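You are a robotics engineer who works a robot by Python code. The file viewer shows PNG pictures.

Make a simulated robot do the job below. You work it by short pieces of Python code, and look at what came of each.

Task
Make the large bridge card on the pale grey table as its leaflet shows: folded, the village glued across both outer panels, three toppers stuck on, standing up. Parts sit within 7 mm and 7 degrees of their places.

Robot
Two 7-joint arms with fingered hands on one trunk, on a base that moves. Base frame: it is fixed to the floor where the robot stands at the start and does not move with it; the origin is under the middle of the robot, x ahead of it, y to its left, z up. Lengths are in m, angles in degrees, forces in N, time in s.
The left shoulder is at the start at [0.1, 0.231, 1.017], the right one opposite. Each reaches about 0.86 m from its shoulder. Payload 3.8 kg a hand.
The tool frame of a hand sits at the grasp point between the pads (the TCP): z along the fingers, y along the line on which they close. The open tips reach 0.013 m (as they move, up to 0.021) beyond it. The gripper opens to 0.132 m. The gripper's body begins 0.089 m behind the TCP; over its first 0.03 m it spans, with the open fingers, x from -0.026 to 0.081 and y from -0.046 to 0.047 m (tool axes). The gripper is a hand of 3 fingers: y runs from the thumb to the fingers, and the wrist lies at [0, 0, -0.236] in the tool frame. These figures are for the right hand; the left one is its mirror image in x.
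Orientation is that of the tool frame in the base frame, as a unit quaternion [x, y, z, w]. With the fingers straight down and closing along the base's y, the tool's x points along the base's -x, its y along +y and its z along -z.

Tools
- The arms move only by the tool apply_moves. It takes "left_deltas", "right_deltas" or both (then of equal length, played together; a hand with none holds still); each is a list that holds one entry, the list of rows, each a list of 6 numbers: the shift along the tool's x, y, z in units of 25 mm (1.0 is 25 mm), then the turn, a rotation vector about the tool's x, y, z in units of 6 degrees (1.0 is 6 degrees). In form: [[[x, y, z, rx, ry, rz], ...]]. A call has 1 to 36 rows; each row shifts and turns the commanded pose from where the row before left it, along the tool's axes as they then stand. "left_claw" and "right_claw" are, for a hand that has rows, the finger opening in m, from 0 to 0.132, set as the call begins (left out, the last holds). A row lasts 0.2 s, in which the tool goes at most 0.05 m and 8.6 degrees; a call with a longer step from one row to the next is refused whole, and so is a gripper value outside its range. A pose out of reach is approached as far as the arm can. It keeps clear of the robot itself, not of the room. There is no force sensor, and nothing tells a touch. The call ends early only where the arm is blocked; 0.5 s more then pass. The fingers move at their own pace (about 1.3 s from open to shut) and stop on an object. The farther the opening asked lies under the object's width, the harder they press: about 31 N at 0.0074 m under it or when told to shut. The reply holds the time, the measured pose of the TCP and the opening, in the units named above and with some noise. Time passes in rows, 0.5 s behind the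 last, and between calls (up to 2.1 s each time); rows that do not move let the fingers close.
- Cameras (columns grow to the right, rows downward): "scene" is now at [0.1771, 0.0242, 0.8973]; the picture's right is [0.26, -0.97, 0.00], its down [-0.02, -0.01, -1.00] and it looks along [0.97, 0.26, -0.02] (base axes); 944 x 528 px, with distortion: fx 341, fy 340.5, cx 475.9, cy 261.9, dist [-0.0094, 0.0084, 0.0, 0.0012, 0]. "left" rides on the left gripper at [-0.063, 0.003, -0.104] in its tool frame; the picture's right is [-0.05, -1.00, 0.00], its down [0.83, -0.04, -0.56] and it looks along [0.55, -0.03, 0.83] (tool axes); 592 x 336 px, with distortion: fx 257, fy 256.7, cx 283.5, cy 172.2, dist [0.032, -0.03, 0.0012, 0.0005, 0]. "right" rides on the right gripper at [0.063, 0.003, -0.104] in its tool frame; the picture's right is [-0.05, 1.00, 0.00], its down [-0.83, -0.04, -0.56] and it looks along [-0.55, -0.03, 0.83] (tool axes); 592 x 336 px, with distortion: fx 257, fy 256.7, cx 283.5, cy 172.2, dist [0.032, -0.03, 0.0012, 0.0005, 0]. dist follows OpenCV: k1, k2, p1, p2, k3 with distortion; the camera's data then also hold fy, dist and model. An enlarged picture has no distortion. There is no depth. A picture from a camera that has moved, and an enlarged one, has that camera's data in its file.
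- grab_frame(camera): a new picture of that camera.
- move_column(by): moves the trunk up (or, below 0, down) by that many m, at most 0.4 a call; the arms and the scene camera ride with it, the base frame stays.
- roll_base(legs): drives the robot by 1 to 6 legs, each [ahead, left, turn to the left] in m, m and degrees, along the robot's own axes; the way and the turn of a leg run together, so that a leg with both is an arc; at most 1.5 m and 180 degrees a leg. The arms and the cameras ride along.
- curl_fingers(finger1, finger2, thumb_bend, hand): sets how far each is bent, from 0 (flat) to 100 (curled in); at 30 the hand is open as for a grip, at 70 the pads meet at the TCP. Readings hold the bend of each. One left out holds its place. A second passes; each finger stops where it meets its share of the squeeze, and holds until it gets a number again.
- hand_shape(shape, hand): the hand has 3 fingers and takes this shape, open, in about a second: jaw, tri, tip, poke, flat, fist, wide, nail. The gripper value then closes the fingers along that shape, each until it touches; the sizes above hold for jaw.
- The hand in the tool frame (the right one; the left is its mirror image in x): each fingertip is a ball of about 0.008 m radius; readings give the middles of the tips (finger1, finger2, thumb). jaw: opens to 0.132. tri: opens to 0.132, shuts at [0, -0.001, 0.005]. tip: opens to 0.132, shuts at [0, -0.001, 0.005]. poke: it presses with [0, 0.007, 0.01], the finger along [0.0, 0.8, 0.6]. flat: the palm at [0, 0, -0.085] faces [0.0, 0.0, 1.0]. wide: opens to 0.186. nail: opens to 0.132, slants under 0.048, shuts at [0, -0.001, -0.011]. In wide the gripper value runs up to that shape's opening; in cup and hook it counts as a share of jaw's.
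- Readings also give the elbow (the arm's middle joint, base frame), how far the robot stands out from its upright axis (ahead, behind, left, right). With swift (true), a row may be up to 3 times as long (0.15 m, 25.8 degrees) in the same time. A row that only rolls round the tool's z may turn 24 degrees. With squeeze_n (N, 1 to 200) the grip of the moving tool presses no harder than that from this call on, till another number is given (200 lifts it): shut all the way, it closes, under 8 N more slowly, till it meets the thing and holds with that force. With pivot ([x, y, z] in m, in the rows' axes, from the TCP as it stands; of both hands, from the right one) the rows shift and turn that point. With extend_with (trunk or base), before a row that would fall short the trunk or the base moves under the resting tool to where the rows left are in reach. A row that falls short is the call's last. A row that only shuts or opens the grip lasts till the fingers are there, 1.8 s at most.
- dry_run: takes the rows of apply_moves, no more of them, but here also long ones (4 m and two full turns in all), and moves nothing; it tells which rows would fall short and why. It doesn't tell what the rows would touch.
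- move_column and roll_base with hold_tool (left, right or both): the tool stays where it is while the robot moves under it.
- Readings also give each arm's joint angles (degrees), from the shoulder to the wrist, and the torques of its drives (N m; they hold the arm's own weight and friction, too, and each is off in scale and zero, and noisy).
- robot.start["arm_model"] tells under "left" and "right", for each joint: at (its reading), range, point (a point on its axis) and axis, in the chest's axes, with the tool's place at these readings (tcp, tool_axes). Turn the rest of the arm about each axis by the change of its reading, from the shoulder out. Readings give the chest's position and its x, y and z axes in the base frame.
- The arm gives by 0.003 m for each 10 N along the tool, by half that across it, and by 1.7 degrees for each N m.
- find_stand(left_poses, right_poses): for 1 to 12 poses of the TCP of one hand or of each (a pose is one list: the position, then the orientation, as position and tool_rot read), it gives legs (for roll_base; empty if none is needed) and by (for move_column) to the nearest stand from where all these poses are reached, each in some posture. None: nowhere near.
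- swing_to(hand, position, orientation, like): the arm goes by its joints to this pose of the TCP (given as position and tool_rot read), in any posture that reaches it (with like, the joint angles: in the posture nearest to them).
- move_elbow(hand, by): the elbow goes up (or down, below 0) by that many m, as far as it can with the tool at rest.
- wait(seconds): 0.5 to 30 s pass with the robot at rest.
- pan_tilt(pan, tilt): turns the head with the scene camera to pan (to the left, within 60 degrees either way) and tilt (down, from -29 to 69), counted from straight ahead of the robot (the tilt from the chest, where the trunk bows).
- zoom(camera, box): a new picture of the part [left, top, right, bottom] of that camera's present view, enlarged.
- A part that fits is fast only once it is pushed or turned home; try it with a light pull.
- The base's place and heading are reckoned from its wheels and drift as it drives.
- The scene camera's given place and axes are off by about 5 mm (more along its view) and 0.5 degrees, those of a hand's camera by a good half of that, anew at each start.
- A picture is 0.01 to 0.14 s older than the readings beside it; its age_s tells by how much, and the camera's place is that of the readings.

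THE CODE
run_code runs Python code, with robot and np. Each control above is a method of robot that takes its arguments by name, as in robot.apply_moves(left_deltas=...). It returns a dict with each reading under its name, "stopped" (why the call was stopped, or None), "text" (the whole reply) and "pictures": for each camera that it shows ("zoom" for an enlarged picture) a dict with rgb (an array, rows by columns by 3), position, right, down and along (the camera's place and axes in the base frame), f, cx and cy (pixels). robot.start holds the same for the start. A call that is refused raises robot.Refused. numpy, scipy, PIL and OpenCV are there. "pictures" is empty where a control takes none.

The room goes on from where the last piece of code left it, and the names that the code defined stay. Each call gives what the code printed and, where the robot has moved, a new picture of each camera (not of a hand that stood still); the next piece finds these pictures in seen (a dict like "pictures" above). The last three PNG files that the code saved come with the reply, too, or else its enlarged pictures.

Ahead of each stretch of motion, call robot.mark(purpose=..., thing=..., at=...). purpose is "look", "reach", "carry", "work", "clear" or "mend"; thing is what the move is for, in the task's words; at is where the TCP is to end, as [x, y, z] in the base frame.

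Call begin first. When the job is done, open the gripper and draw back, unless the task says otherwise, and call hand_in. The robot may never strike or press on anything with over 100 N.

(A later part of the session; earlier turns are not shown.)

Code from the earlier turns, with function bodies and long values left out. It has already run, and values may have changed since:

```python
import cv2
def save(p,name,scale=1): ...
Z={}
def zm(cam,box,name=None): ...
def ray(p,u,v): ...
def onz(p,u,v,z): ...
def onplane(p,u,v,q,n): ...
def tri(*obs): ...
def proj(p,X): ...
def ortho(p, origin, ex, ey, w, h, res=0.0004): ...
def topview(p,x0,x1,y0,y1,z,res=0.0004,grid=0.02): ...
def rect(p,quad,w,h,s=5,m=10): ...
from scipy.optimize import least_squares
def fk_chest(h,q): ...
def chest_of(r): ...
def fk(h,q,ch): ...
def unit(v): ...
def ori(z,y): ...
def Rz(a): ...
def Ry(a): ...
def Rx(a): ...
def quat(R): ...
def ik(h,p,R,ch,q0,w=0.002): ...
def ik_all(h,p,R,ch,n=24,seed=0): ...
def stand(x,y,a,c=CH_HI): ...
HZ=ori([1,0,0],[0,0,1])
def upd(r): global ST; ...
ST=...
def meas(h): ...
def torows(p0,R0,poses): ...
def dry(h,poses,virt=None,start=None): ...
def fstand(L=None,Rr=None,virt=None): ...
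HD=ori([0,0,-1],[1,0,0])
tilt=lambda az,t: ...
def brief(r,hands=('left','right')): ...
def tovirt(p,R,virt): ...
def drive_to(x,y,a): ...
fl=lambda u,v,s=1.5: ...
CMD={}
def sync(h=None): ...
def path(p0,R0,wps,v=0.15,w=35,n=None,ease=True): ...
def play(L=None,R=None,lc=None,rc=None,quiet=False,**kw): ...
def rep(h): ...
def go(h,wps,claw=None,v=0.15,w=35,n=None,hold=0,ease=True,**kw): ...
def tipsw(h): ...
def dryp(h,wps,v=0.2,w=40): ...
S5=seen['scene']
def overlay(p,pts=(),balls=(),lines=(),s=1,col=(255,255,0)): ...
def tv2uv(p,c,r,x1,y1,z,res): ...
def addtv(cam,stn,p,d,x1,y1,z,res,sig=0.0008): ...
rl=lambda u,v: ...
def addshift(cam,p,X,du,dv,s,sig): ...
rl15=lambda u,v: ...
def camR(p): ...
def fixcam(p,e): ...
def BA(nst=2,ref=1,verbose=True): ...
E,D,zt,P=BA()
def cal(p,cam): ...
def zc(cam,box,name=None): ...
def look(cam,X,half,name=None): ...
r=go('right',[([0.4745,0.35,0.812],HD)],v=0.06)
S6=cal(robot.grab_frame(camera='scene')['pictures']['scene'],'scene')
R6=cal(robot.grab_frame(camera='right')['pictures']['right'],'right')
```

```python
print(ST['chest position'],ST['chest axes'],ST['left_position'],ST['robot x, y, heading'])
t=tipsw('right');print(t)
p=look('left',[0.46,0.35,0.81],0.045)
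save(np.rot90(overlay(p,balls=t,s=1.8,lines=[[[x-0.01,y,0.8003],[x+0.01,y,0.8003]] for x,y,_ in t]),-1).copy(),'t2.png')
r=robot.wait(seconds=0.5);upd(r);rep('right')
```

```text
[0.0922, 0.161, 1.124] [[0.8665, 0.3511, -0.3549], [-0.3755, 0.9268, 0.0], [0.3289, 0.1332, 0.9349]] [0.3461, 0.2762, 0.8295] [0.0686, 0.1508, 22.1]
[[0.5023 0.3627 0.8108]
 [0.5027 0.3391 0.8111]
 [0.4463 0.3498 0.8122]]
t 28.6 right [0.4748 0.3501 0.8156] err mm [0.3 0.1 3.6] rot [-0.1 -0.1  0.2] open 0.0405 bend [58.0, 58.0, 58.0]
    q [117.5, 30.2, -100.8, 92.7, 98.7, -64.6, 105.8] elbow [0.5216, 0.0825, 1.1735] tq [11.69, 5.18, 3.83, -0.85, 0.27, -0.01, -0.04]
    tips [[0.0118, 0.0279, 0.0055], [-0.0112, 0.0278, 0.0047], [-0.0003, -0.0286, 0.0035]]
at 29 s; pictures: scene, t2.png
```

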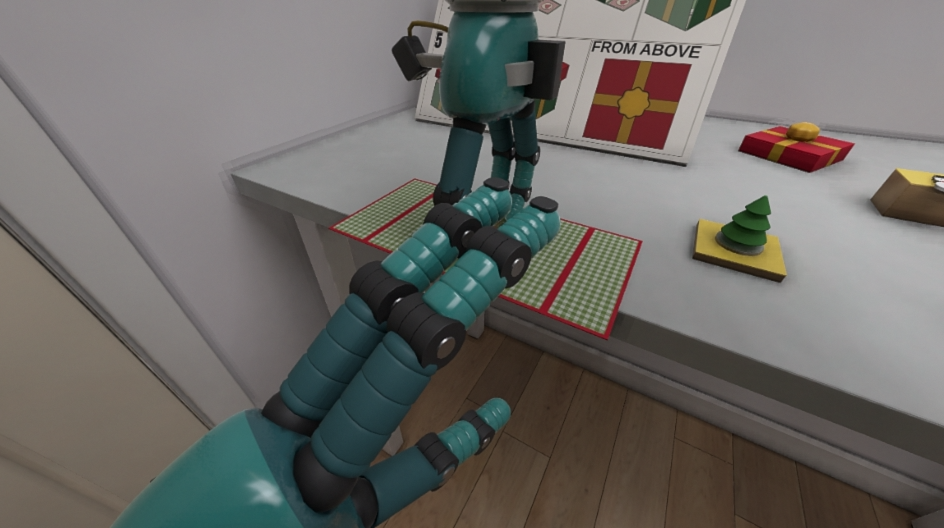

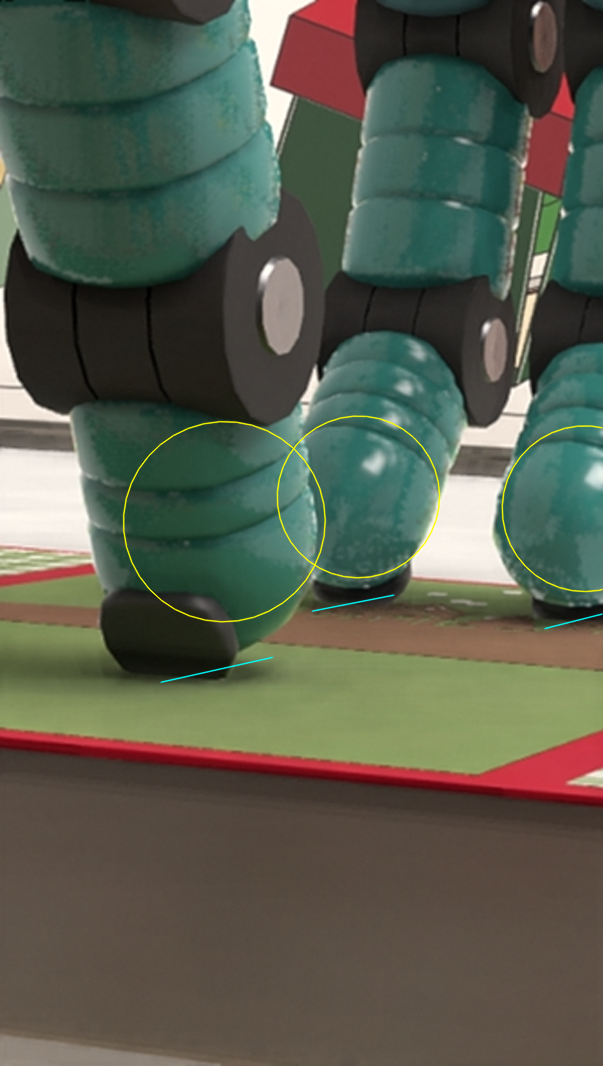

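```python
robot.mark(purpose='reach',thing='large bridge card, right outer panel',at=[0.411,0.249,0.8003])
Lp=path(*CMD['left'],[([0.372,0.251,0.803],HZ),([0.388,0.249,0.8003],HZ)],v=0.06,w=20)
Rp=path(*CMD['right'],[([0.4745,0.35,0.811],HD)],n=3,ease=False)
r=play(L=Lp,R=Rp,lc=0.025)
t=tipsw('left');print(t)
p=look('left',[0.40,0.249,0.80],0.04)
save(np.rot90(overlay(p,balls=t,s=1.6,lines=[[[0.405,0.228,0.8003],[0.405,0.3,0.8003]]]),-1).copy(),'t2.png')
p=look('scene',[0.41,0.26,0.80],0.06)
save(overlay(p,balls=t,lines=[[[0.405,0.228,0.8003],[0.405,0.3,0.8003]]]),'t3.png')
```

```text
t 30.7 left [0.3874 0.2496 0.8019] err mm [-0.6  0.6  1.6] rot [ 0.3  0.  -0.1] open 0.0273 bend [63.0, 63.0, 60.0]
    q [-0.3, 15.6, -54.4, 117.9, -93.6, -32.9, 83.9] elbow [-0.0967, 0.4158, 0.8131] tq [-0.43, -1.81, -1.66, 5.71, -0.52, 0.0, 0.12]
    tips [[-0.0114, 0.0189, 0.0048], [0.0119, 0.0191, 0.0053], [-0.0001, -0.0251, 0.0042]]
t 30.7 right [0.4749 0.3501 0.8156] err mm [0.4 0.1 4.6] rot [ 0.1 -0.2  0.2] open 0.0414 bend [58.0, 58.0, 57.0]
    q [117.6, 30.2, -100.9, 92.8, 98.5, -64.5, 106.0] elbow [0.5216, 0.0825, 1.1735] tq [11.77, 4.52, 3.01, -1.03, 0.19, -0.06, 0.05]
    tips [[0.0118, 0.0279, 0.0055], [-0.0112, 0.0278, 0.0047], [-0.0003, -0.0286, 0.0035]]
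[[0.3922 0.2381 0.8207]
 [0.3927 0.2614 0.8211]
 [0.3916 0.2496 0.7768]]
at 31 s; pictures: scene, left, t2.png, t3.png
```

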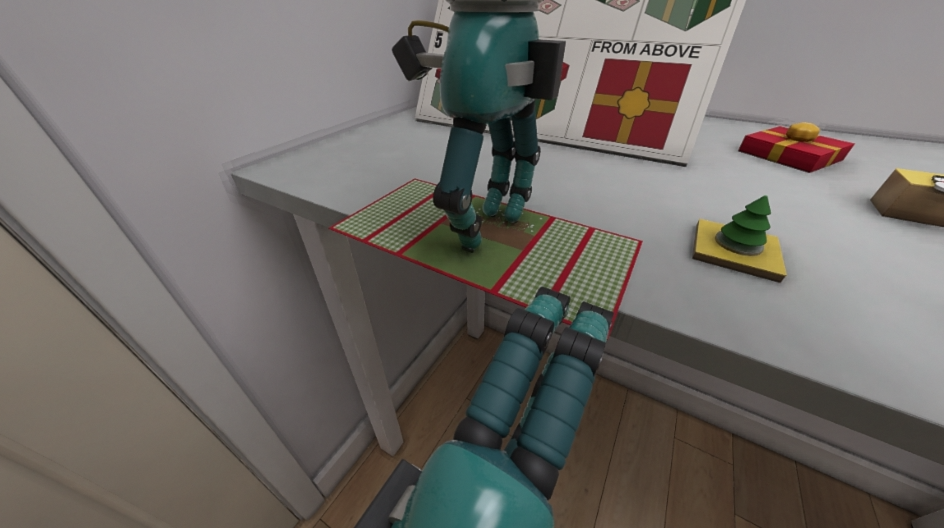

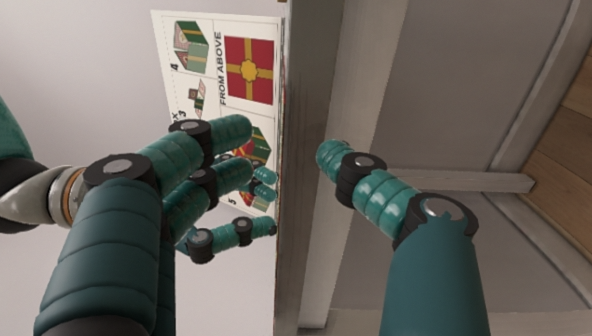

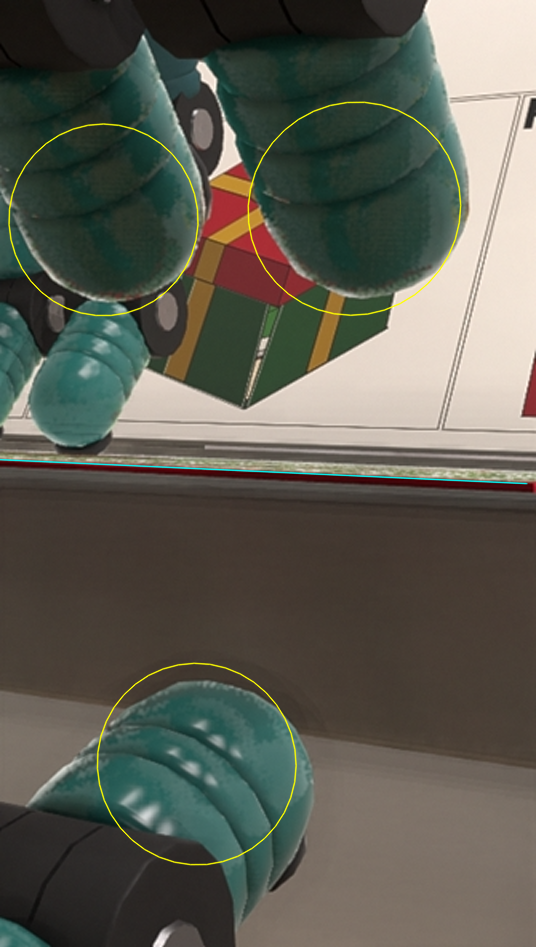

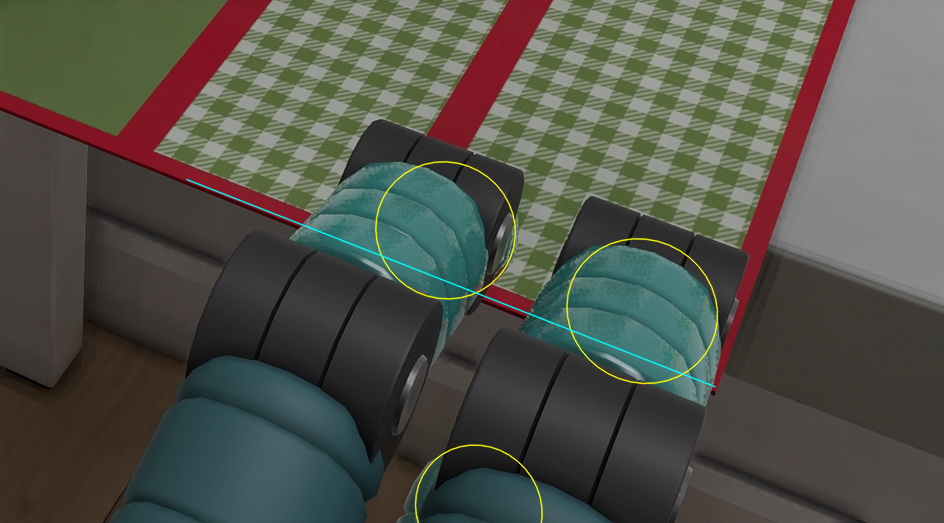

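```python
G0=np.array([0.412,0.2485,0.7988])
r=go('left',[(G0,HZ)],v=0.04,quiet=True)
r=go('left',[(G0,HZ)],claw=0.0,n=2,ease=False,squeeze_n=14)
RAD=0.0381
def arc(G,sgn,a0,a1,step=7,R=HZ,rad=RAD):
    n=max(2,int(np.ceil(abs(a1-a0)/step)))
    return [(G+np.array([0,sgn*rad*(1-np.cos(np.radians(a))),rad*np.sin(np.radians(a))]),R) for a in np.linspace(a0,a1,n+1)[1:]]
robot.mark(purpose='work',thing='large bridge card, right folds',at=[0.412,0.293,0.837])
r=play(L=arc(G0,1,0,45,step=5))
rep('right')
save(look('scene',[0.45,0.31,0.81],0.11),'t3.png')
```

```text
t 33.9 left [0.414  0.2484 0.7991] err mm [ 2.  -0.1  0.3] rot [ 0.3 -0.2 -0.1] open 0.0002 bend [71.0, 71.0, 72.0]
    q [2.5, 13.0, -52.4, 115.4, -90.2, -31.5, 81.7] elbow [-0.0752, 0.4072, 0.8081] tq [-0.76, -2.44, -2.02, 4.91, -0.21, 0.1, 0.12]
    tips [[-0.0118, 0.0074, 0.0049], [0.0117, 0.0071, 0.0054], [0.0004, -0.0061, 0.0035]]
t 36.2 left [0.4135 0.2617 0.8261] err mm [1.5 2.  0.4] rot [ 0.3 -0.1 -0.2] open 0.0002 bend [71.0, 71.0, 71.0]
    q [1.4, 13.4, -51.0, 121.4, -81.4, -30.2, 71.7] elbow [-0.0839, 0.4098, 0.8097] tq [0.33, -2.04, -0.86, 6.59, -0.53, 0.02, 0.1]
    tips [[-0.0118, 0.0074, 0.0049], [0.0126, 0.0062, 0.0045], [0.0004, -0.0061, 0.0035]]
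t 36.2 right [0.4746 0.3501 0.8159] err mm [0.1 0.1 4.9] rot [ 0.2 -0.3  0.2] open 0.0387 bend [58.0, 58.0, 58.0]
    q [117.7, 30.2, -100.9, 92.9, 98.4, -64.5, 106.1] elbow [0.5216, 0.0825, 1.1735] tq [11.21, 5.35, 2.85, -0.87, 0.16, -0.04, 0.0]
    tips [[0.0118, 0.0269, 0.005], [-0.0112, 0.0278, 0.0047], [-0.0003, -0.0286, 0.0035]]
at 36 s; pictures: scene, left, t3.png
```

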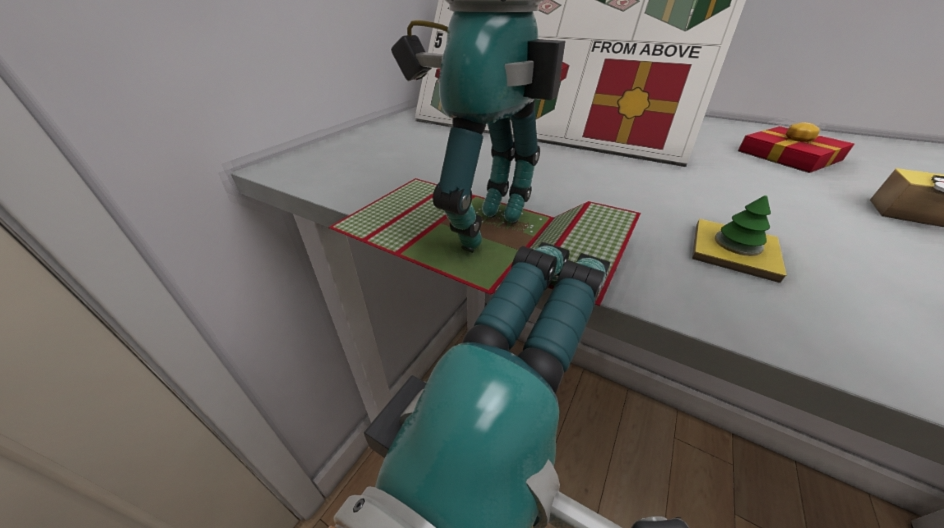

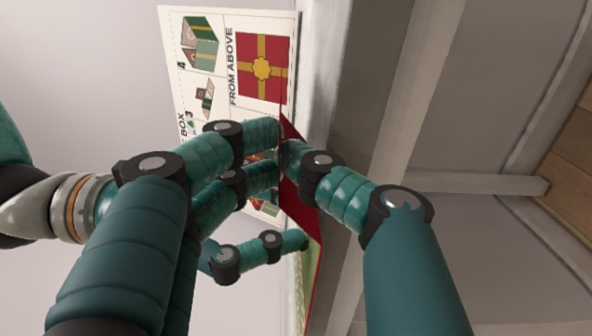

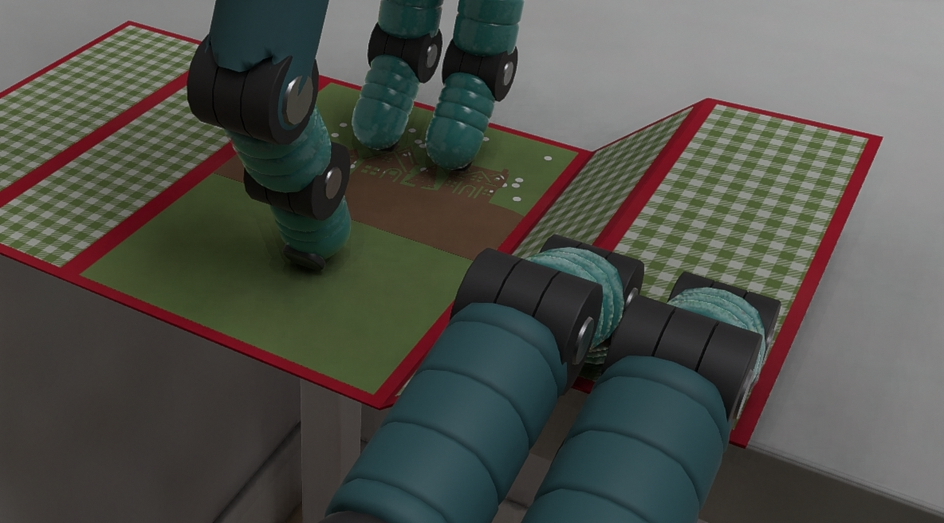

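```python
r=play(L=arc(G0,1,45,103,step=6))
save(look('scene',[0.45,0.31,0.81],0.11,'f1'),'t3.png')
```

```text
t 38.7 left [0.4146 0.293  0.8374] err mm [ 2.6 -2.2  1.5] rot [ 0.3 -0.1 -0.2] open 0.0002 bend [71.0, 71.0, 71.0]
    q [2.1, 18.2, -47.5, 126.0, -73.7, -29.7, 68.5] elbow [-0.0832, 0.4389, 0.8108] tq [-0.55, -1.39, -1.04, 5.59, -0.31, 0.12, 0.16]
    tips [[-0.0117, 0.0056, 0.0051], [0.0121, 0.0066, 0.0054], [0.0004, -0.0061, 0.0035]]
at 39 s; pictures: scene, left, t3.png
```

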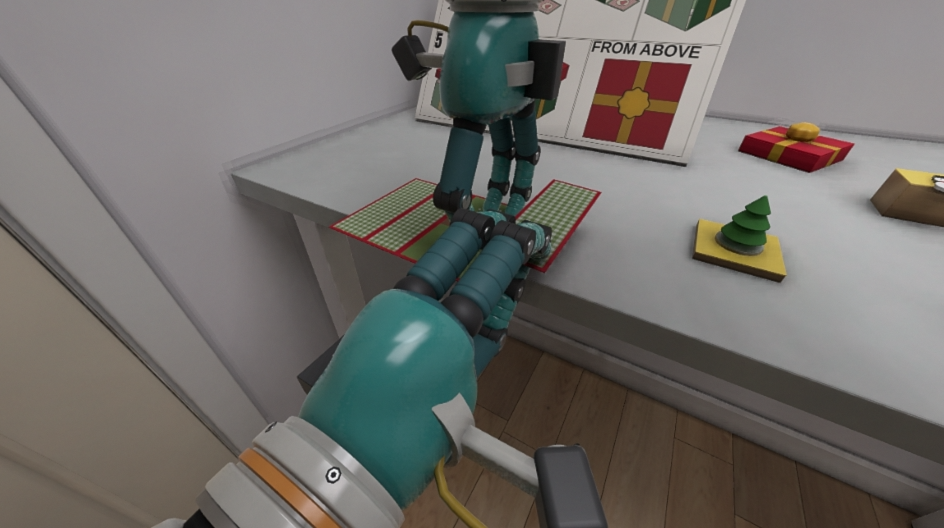

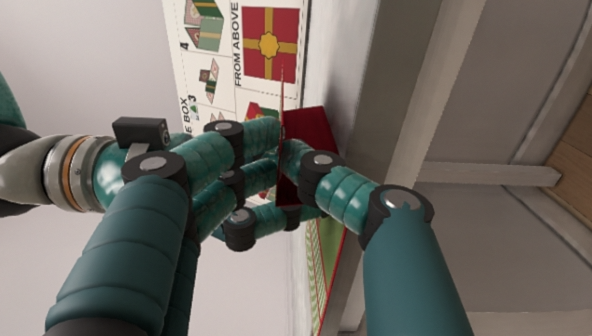

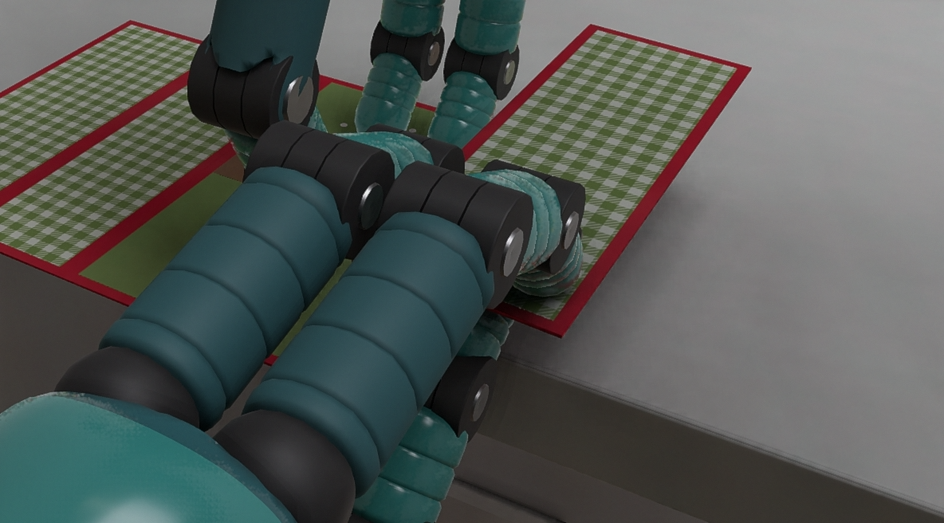

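```python
def onx(p,u,v,x): return onplane(p,u,v,[x,0,0],[1,0,0])
p=Z['f1']
print(onx(p,591,25,0.5317),onx(p,751,68,0.5315),onx(p,560,335,0.4045))
def frontview(p,x,y0,y1,z0,z1,res=0.0002,grid=0.01,gain=1.5):
    im=ortho(p,[x,y1,z1],[0,-1,0],[0,0,-1],y1-y0,z1-z0,res)
    im=np.clip(im*gain,0,255).astype(np.uint8)
    for z in np.arange(np.ceil(z0/grid)*grid,z1,grid):
        r=int(round((z1-z)/res));cv2.line(im,(0,r),(10,r),(0,255,255),1);cv2.putText(im,'%.2f'%z,(12,r+4),0,0.35,(0,255,255),1)
    for y in np.arange(np.ceil(y0/grid)*grid,y1,grid):
        c=int(round((y1-y)/res));cv2.line(im,(c,0),(c,10),(0,255,255),1);cv2.putText(im,'%.2f'%y,(c-14,22),0,0.35,(0,255,255),1)
    return im
a=frontview(look('left',[0.405,0.30,0.82],0.09),0.4047,0.24,0.40,0.785,0.86)
r=go('left',[CMD['left']],claw=0.022,n=3,ease=False)
b=frontview(look('left',[0.405,0.30,0.82],0.09),0.4047,0.24,0.40,0.785,0.86)
save(np.vstack([a,b]),'t2.png')
save(look('scene',[0.45,0.31,0.81],0.11,'f2'),'t3.png')
```

```text
[0.5317 0.3146 0.8376] [0.5315 0.2709 0.8359] [0.4045 0.2744 0.8353]
t 40.6 left [0.4148 0.2932 0.8372] err mm [ 2.8 -2.   1.3] rot [ 0.2 -0.1 -0.1] open 0.0222 bend [64.0, 64.0, 63.0]
    q [2.2, 18.2, -47.5, 126.0, -73.6, -29.7, 68.4] elbow [-0.0832, 0.4389, 0.8108] tq [0.35, -1.49, -0.57, 6.36, -0.43, 0.27, 0.07]
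    tips [[-0.0124, 0.0183, 0.0042], [0.0121, 0.0186, 0.0048], [0.0003, -0.0198, 0.0041]]
at 41 s; pictures: scene, left, t2.png, t3.png
```

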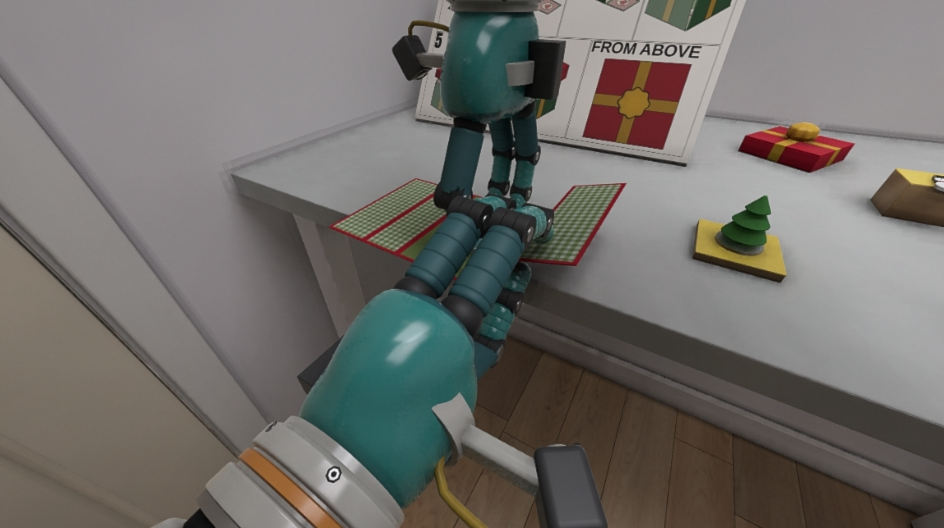

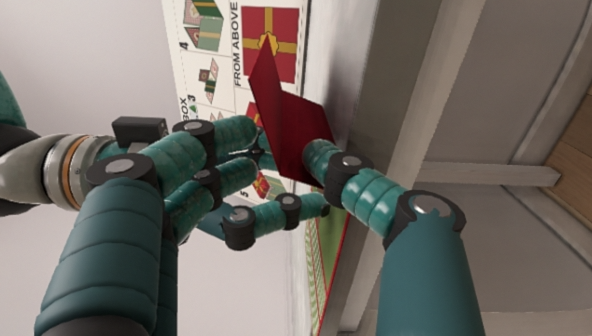

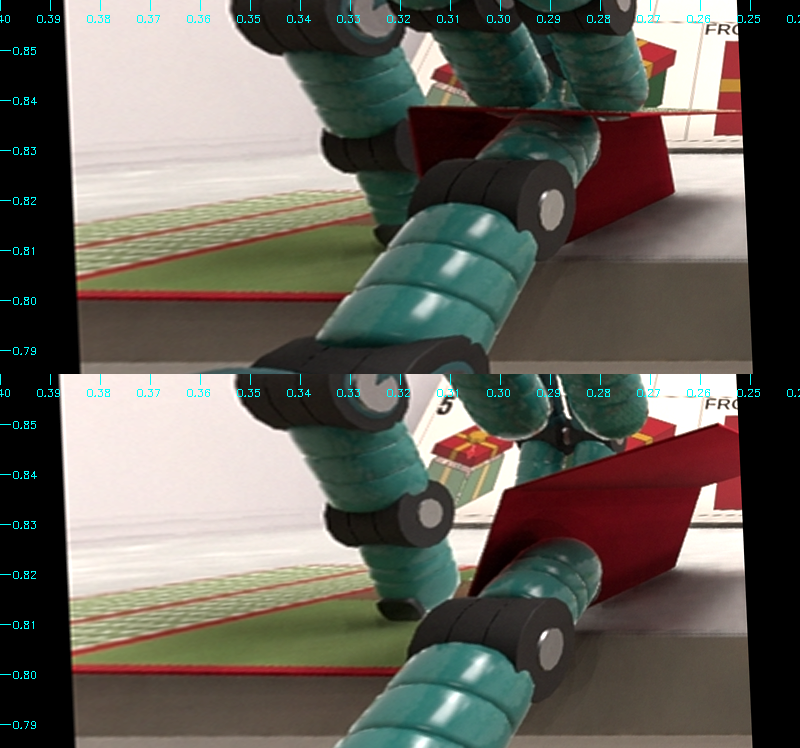

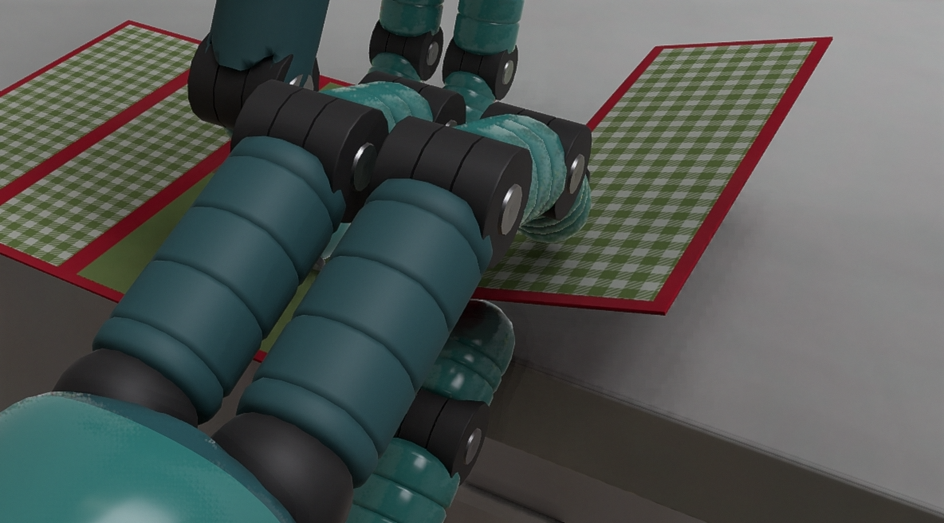

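```python
p=Z['f2']
print(onx(p,655,47,0.5317),onx(p,832,38,0.5315),onx(p,666,314,0.4045))
t=tipsw('left');print(t)
p=look('left',[0.41,0.30,0.815],0.03)
save(np.rot90(np.clip(overlay(p,balls=t,s=1.6)*1.4,0,255).astype(np.uint8),-1).copy(),'t2.png')
p=look('right',[0.42,0.30,0.82],0.05)
save(np.clip(overlay(p,balls=t,s=1.6)*1.3,0,255).astype(np.uint8),'t1.png')
save(robot.grab_frame(camera='right')['pictures']['right'],'t3.png',1.6)
```

```text
[0.5317 0.296  0.8355] [0.5315 0.2537 0.8482] [0.4045 0.2566 0.8474]
[[0.4189 0.2807 0.8555]
 [0.4196 0.3052 0.8559]
 [0.4189 0.2936 0.8174]]
at 41 s; pictures: t2.png, t1.png, t3.png
```

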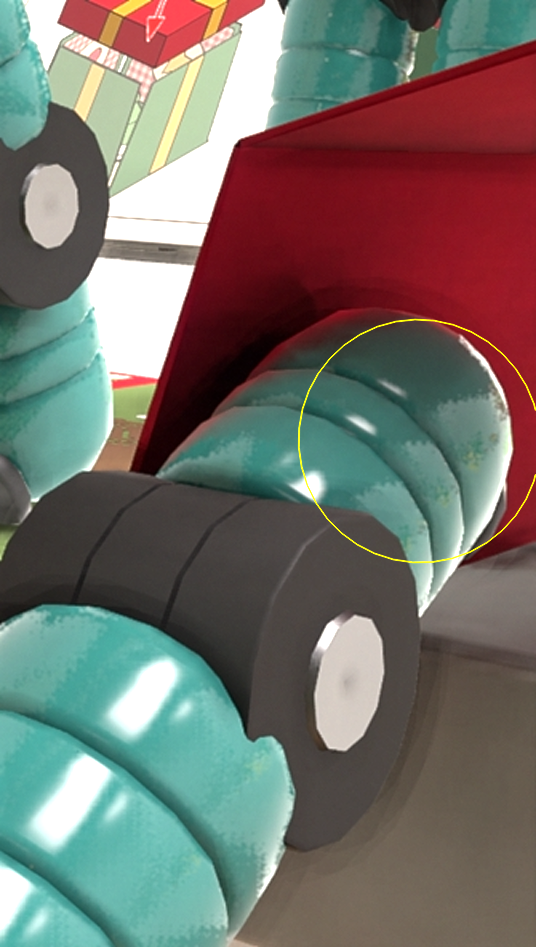

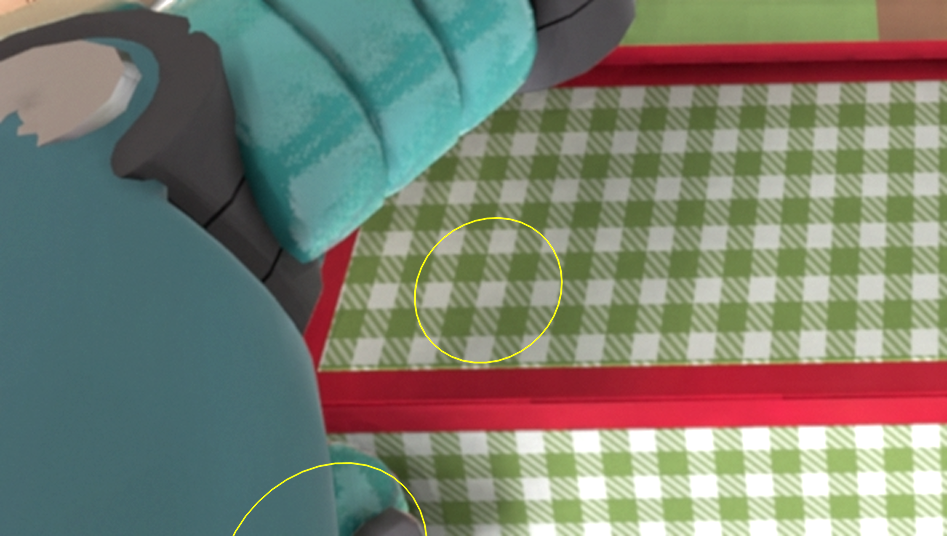

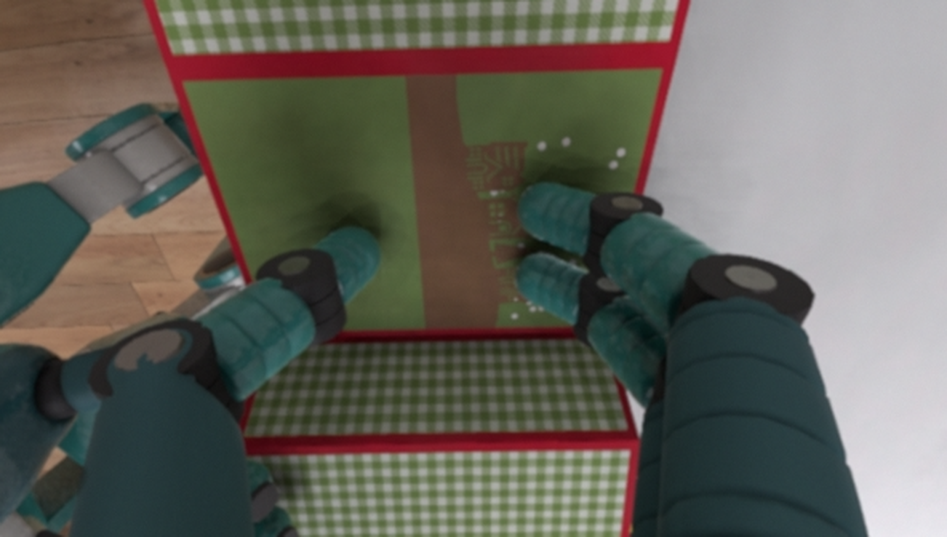

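```python
robot.mark(purpose='work',thing='large bridge card, right folds (overbend)',at=[0.408,0.262,0.831])
Lp=path(*CMD['left'],[([0.407,0.264,0.831],HZ)],n=7)
Rp=path(*CMD['right'],[([0.476,0.352,0.820],HD),([0.481,0.366,0.820],HD),([0.482,0.368,0.8118],HD)],n=9)
r=play(L=Lp,R=[CMD['right']]*4+Rp)
b=frontview(look('left',[0.405,0.29,0.82],0.09),0.4047,0.22,0.38,0.785,0.86)
save(b,'t2.png')
save(look('scene',[0.45,0.31,0.81],0.11,'f2'),'t3.png')
```

```text
t 43.7 left [0.408  0.2632 0.8316] err mm [ 1.  -0.8  0.6] rot [ 0.2 -0.1 -0.1] open 0.0224 bend [64.0, 64.0, 63.0]
    q [0.5, 14.2, -50.7, 123.1, -80.3, -30.0, 70.3] elbow [-0.0889, 0.4104, 0.8108] tq [-0.47, -2.09, -1.57, 6.52, -0.36, 0.23, 0.04]
    tips [[-0.0124, 0.0183, 0.0042], [0.0121, 0.0186, 0.0048], [0.0003, -0.0198, 0.0041]]
t 43.7 right [0.4837 0.3676 0.8146] err mm [ 1.7 -0.4  2.8] rot [-0.1 -0.2  0.1] open 0.0406 bend [58.0, 58.0, 58.0]
    q [117.5, 27.4, -100.5, 87.2, 100.3, -65.4, 102.9] elbow [0.5122, 0.0962, 1.1703] tq [12.7, 4.94, 4.09, -1.27, 0.09, 0.18, -0.01]
    tips [[0.012, 0.027, 0.0044], [-0.0112, 0.0278, 0.0047], [-0.0003, -0.0286, 0.0035]]
at 44 s; pictures: scene, right, left, t2.png, t3.png
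```

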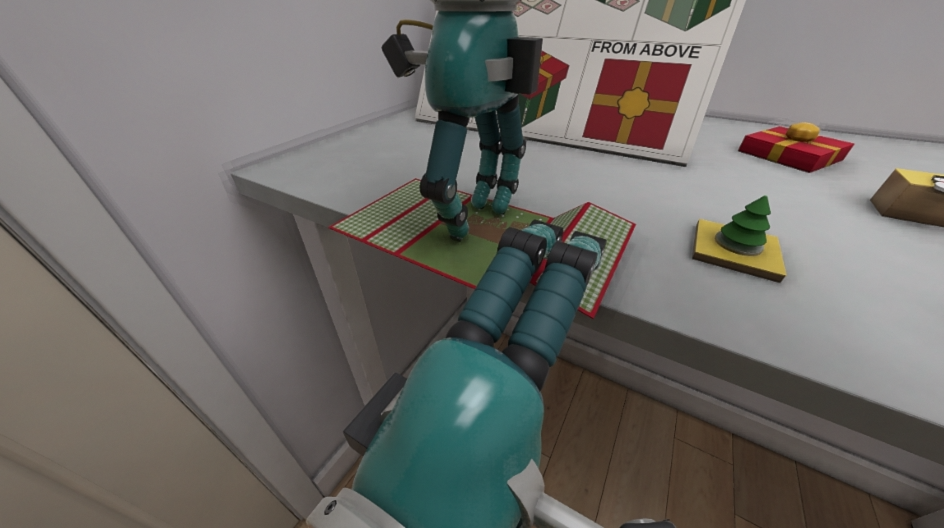

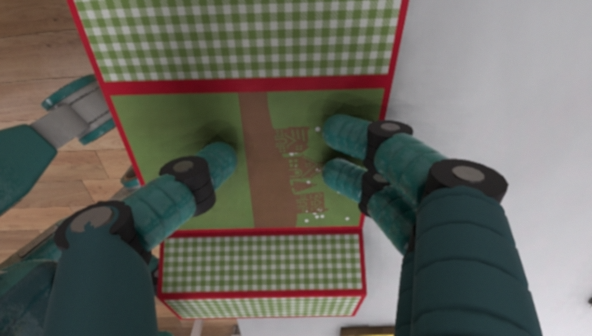

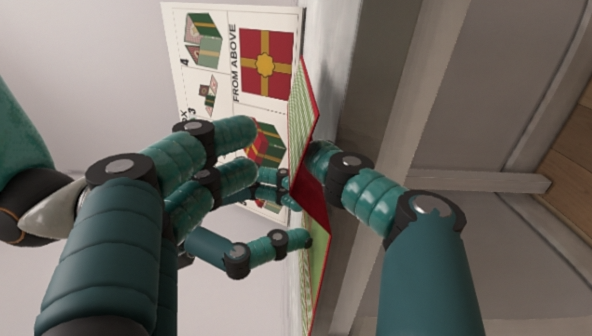

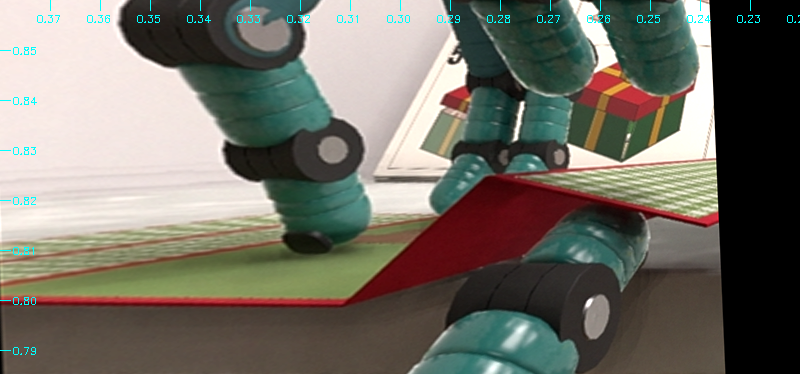

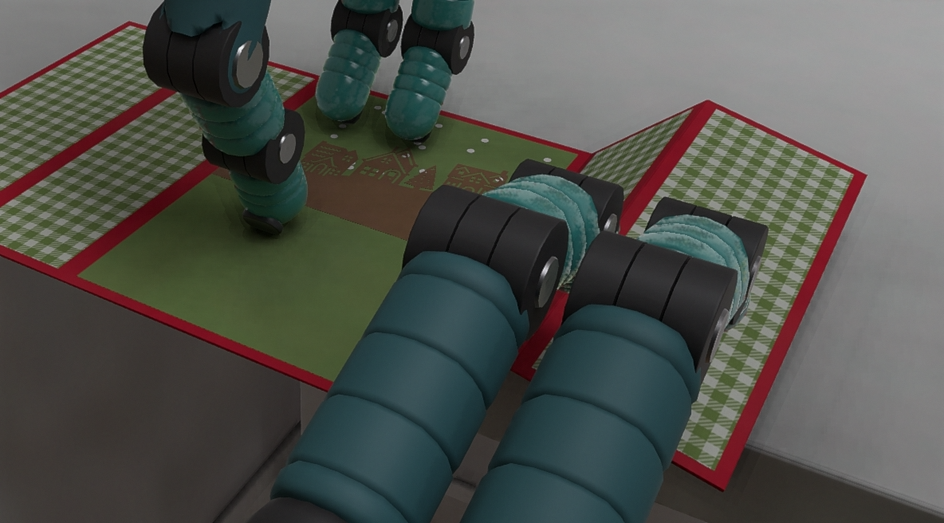

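```python
YR=0.3105  # right inner crease at the near edge
def grip_at(a,sgn,yc,d,x):
    return np.array([x,yc-sgn*(RAD*np.cos(np.radians(a))+d),0.8003+RAD*np.sin(np.radians(a))-0.0005])
G1=grip_at(42,1,YR,0.0265,0.4065);print(G1)
r=go('left',[(G1,HZ)],v=0.03,quiet=True)
Rp=path(*CMD['right'],[([0.482,0.368,0.811],HD)],n=2,ease=False)
r=play(L=[CMD['left']]*2,R=Rp,lc=0.0,squeeze_n=14)
r=play(L=[(grip_at(a,1,YR,0.0265,0.4065),HZ) for a in np.linspace(42,125,13)[1:]])
b=frontview(look('left',[0.405,0.31,0.82],0.09),0.4047,0.25,0.41,0.785,0.86)
save(b,'t2.png')
save(look('scene',[0.45,0.32,0.81],0.11,'f3'),'t3.png')
```

```text
[0.4065 0.2557 0.8253]
t 46.7 left [0.4065 0.2548 0.8251] err mm [ 0.  -0.9 -0.2] rot [ 0.2 -0.1 -0.1] open 0.0002 bend [70.0, 70.0, 70.0]
    q [0.2, 13.2, -51.6, 121.5, -83.3, -30.1, 72.5] elbow [-0.0877, 0.4019, 0.8099] tq [-0.23, -2.82, -1.55, 5.97, -0.5, 0.25, 0.16]
    tips [[-0.0121, 0.0079, 0.0051], [0.0121, 0.0067, 0.005], [0.0005, -0.0051, 0.0036]]
t 46.7 right [0.4837 0.3677 0.8145] err mm [ 1.7 -0.3  3.5] rot [ 0.  -0.3  0.1] open 0.0412 bend [58.0, 58.0, 57.0]
    q [117.5, 27.5, -100.6, 87.3, 100.2, -65.3, 103.1] elbow [0.5143, 0.0976, 1.1699] tq [12.12, 5.19, 3.81, -1.24, 0.16, 0.09, -0.03]
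    tips [[0.0121, 0.0283, 0.0052], [-0.0125, 0.0282, 0.005], [-0.0003, -0.0286, 0.0035]]
t 49.4 left [0.407  0.3057 0.8321] err mm [ 0.5 -0.2  1.1] rot [ 0.3 -0.2 -0.3] open 0.0002 bend [70.0, 70.0, 70.0]
    q [0.7, 19.5, -45.8, 126.5, -75.0, -27.9, 70.7] elbow [-0.0964, 0.4409, 0.8162] tq [-1.24, -0.3, -1.19, 5.34, -0.23, 0.3, 0.16]
    tips [[-0.0117, 0.0069, 0.0049], [0.0121, 0.0067, 0.005], [-0.001, -0.0058, 0.0048]]
at 49 s; pictures: scene, left, t2.png, t3.png
```

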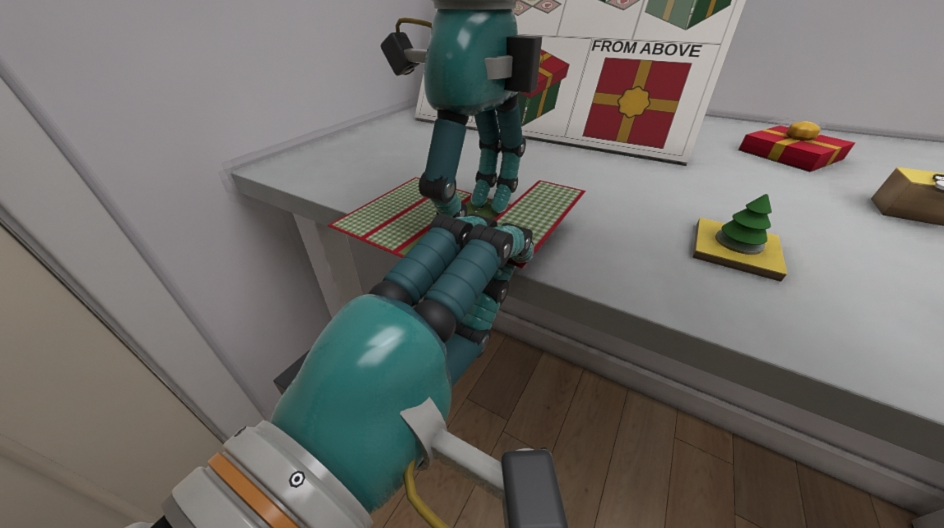

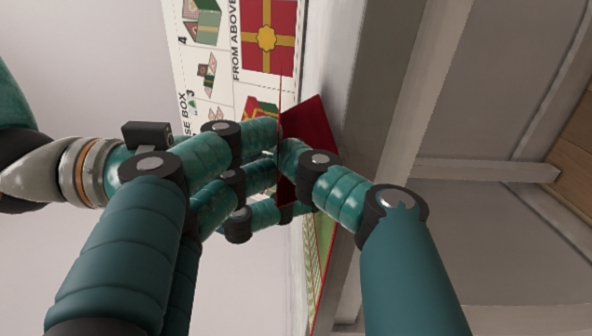

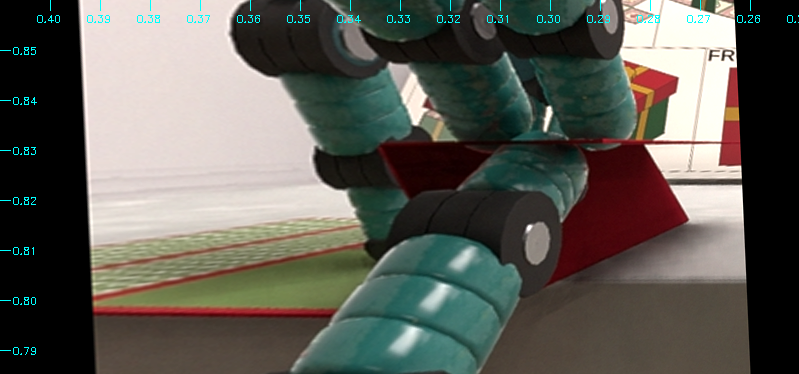

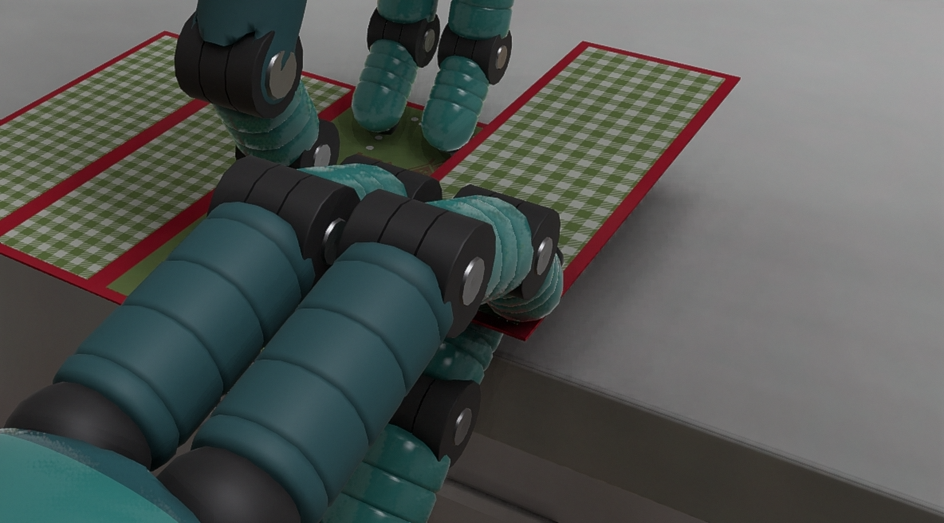

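```python
WO,WI,WC,HC=0.04445,0.0381,0.0889,0.127
def cardpts(x):
    """x: cx,cy,cz (middle of the centre panel's bottom edge), yaw,pitch,roll, iL,oL,iR,oR (deg). keys: n/f + 0..5 from left to right"""
    c=np.array(x[:3]);R=Rz(x[3])@Ry(x[4])@Rx(x[5]);iL,oL,iR,oR=np.radians(x[6:10])
    pr=[None]*6;pr[2]=np.array([WC/2,0]);pr[3]=np.array([-WC/2,0])
    pr[1]=pr[2]+WI*np.array([np.cos(iL),np.sin(iL)]);pr[0]=pr[1]+WO*np.array([np.cos(iL-oL),np.sin(iL-oL)])
    pr[4]=pr[3]+WI*np.array([-np.cos(iR),np.sin(iR)]);pr[5]=pr[4]+WO*np.array([-np.cos(iR-oR),np.sin(iR-oR)])
    return {e+str(i):c+R@np.array([v,pr[i][0],pr[i][1]]) for i in range(6) for e,v in (('n',0),('f',HC))}
def cardlines(x):
    P=cardpts(x);return [[P['n%d'%i] for i in range(6)],[P['f%d'%i] for i in range(6)]]+[[P['n%d'%i],P['f%d'%i]] for i in range(6)]
def fitcard(obs,x0,sig=(0.01,0.01,0.001,5,1,1,20,20,20,20)):
    def f(x):
        P=cardpts(x);res=[]
        for p,k,u,v in obs:
            o,d=ray(p,u,v);w=P[k]-o;res+=list((w-d*(w@d))/0.0003)
        return np.r_[res,(x-np.array(x0))/np.array(sig)]
    s=least_squares(f,np.array(x0,float),x_scale=sig)
    print('card',s.x.round(4),'res mm',(np.linalg.norm(s.fun[:3*len(obs)].reshape(-1,3),axis=1)*0.3).round(1));return s.x
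rep('left');print(ST['chest position'],ST['chest axes'])
p=look('scene',[0.45,0.37,0.81],0.15,'f4')
CX=[0.405,0.357,0.8003,0,0,0,0,0,121,121]
save(overlay(p,lines=cardlines(CX)+[[[0.4335,0.1,0.7997],[0.4335,0.6,0.7997]]],balls=tipsw('left'),s=1.5),'t3.png')
p=cal(robot.grab_frame(camera='left')['pictures']['left'],'left')
save(np.rot90(overlay(p,lines=cardlines(CX)+[[[0.4335,y,0.7997] for y in np.linspace(0.24,0.5,10)]],s=2.5),-1)[450:1000].copy(),'t2.png',1.3)
```

```text
t 49.4 left [0.407  0.3057 0.8321] err mm [ 0.5 -0.2  1.1] rot [ 0.3 -0.2 -0.3] open 0.0002 bend [70.0, 70.0, 70.0]
    q [0.7, 19.5, -45.8, 126.5, -75.0, -27.9, 70.7] elbow [-0.0964, 0.4409, 0.8162] tq [-1.24, -0.3, -1.19, 5.34, -0.23, 0.3, 0.16]
    tips [[-0.0117, 0.0069, 0.0049], [0.0121, 0.0067, 0.005], [-0.001, -0.0058, 0.0048]]
[0.0932, 0.1608, 1.1212] [[0.8657, 0.3508, -0.357], [-0.3755, 0.9268, 0.0001], [0.3309, 0.134, 0.9341]]
at 49 s; pictures: t3.png, t2.png
```

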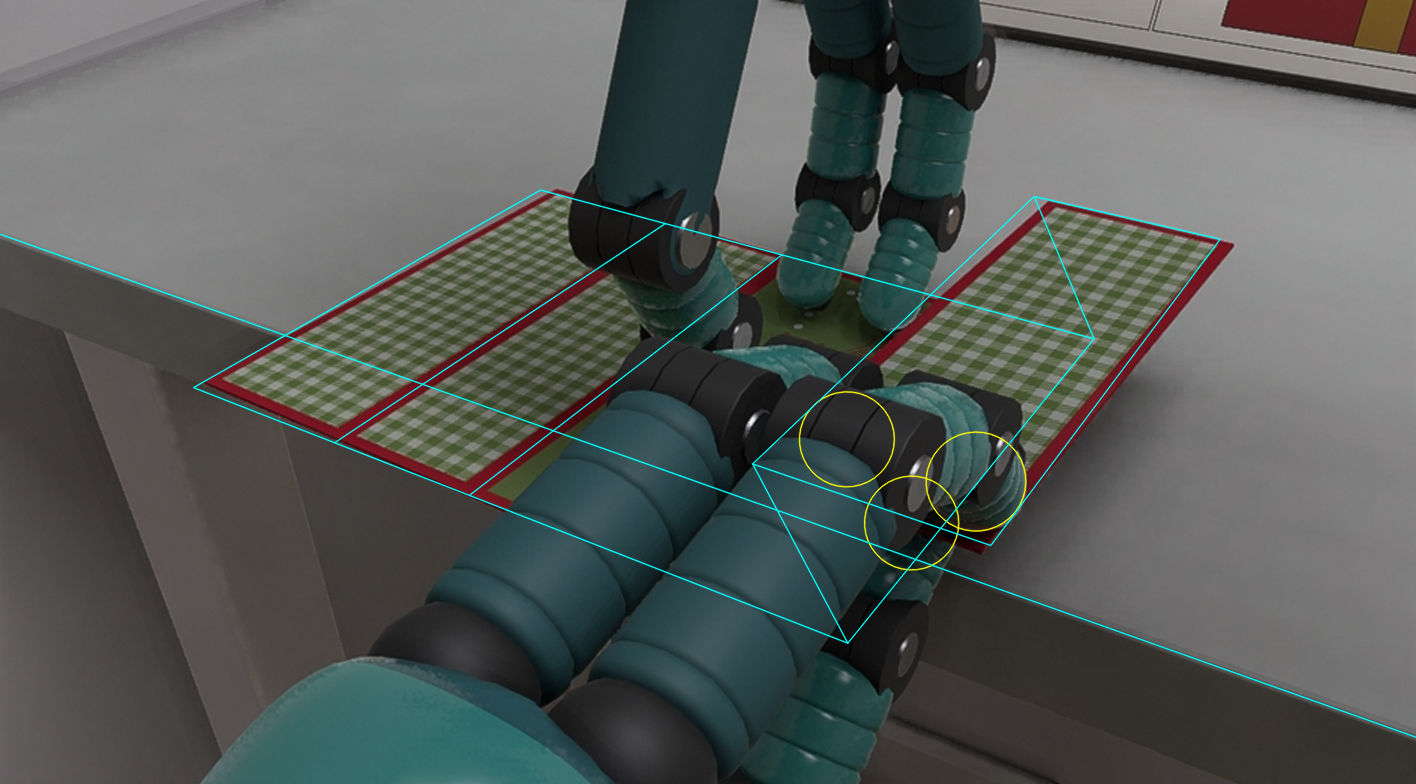

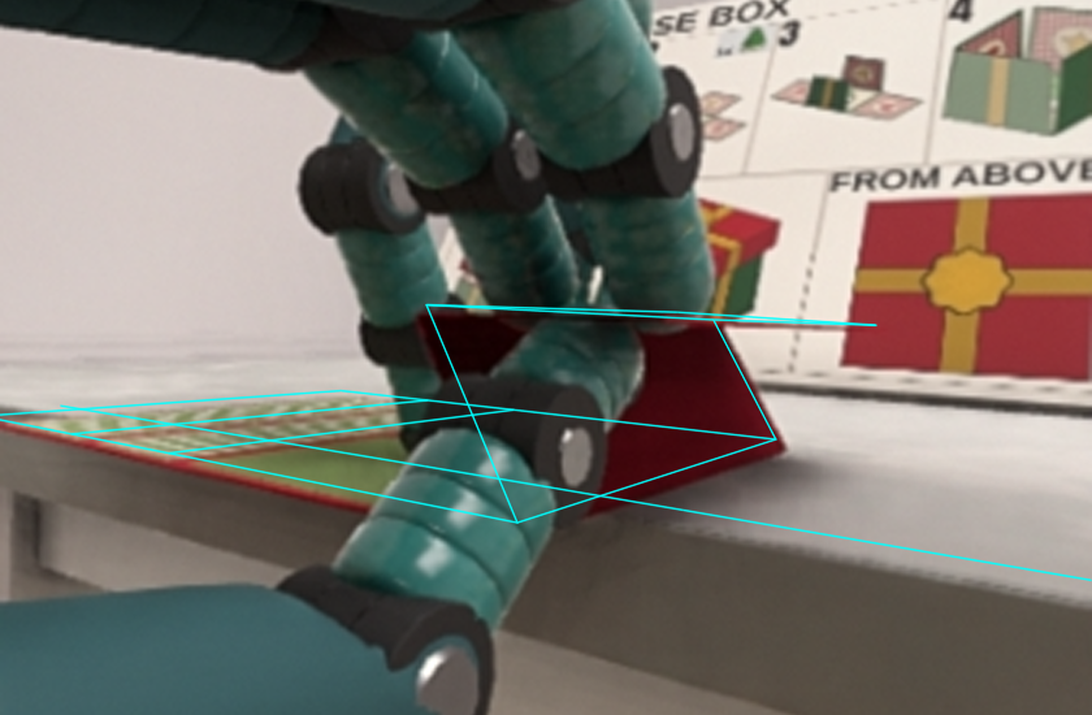

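```python
def ob(p,d,s=1): return [(p,k,(u+.5)/s-.5,(v+.5)/s-.5) for k,(u,v) in d.items()]
CX=fitcard(ob(Z['f4'],dict(n0=(207,383),f0=(556,189),n1=(346,440),n2=(478,497),f4=(1049,200),f5=(1235,244),n5=(983,551)),1.5),[0.405,0.357,0.8003,0,0,0,0,0,121,121],sig=(0.01,0.01,0.001,5,2,2,1,1,20,20))
print(cardpts(CX))
pl=zc('left',[200,0,400,120]);
save(np.rot90(overlay(pl,lines=cardlines(CX)+[[[0.4335,y,0.7997] for y in np.linspace(0.24,0.5,10)]],s=1.6),-1).copy(),'t2.png')
```

```text
card [  0.4051   0.3565   0.7997  -1.5243  -0.1913  -0.5193   0.7809  -0.0225 120.8884 120.9445] res mm [0.1 0.6 0.4 0.5 0.4 0.2 0.7]
{'n0': array([0.4085, 0.4834, 0.7997]), 'f0': array([0.5354, 0.48  , 0.8001]), 'n1': array([0.4073, 0.439 , 0.7995]), 'f1': array([0.5343, 0.4356, 0.7999]), 'n2': array([0.4063, 0.4009, 0.7993]), 'f2': array([0.5333, 0.3975, 0.7997]), 'n3': array([0.4039, 0.312 , 0.8001]), 'f3': array([0.5309, 0.3087, 0.8006]), 'n4': array([0.4044, 0.3319, 0.8326]), 'f4': array([0.5313, 0.3285, 0.8331]), 'n5': array([0.4032, 0.2875, 0.833 ]), 'f5': array([0.5301, 0.2841, 0.8334])}
at 49 s; pictures: t2.png
```

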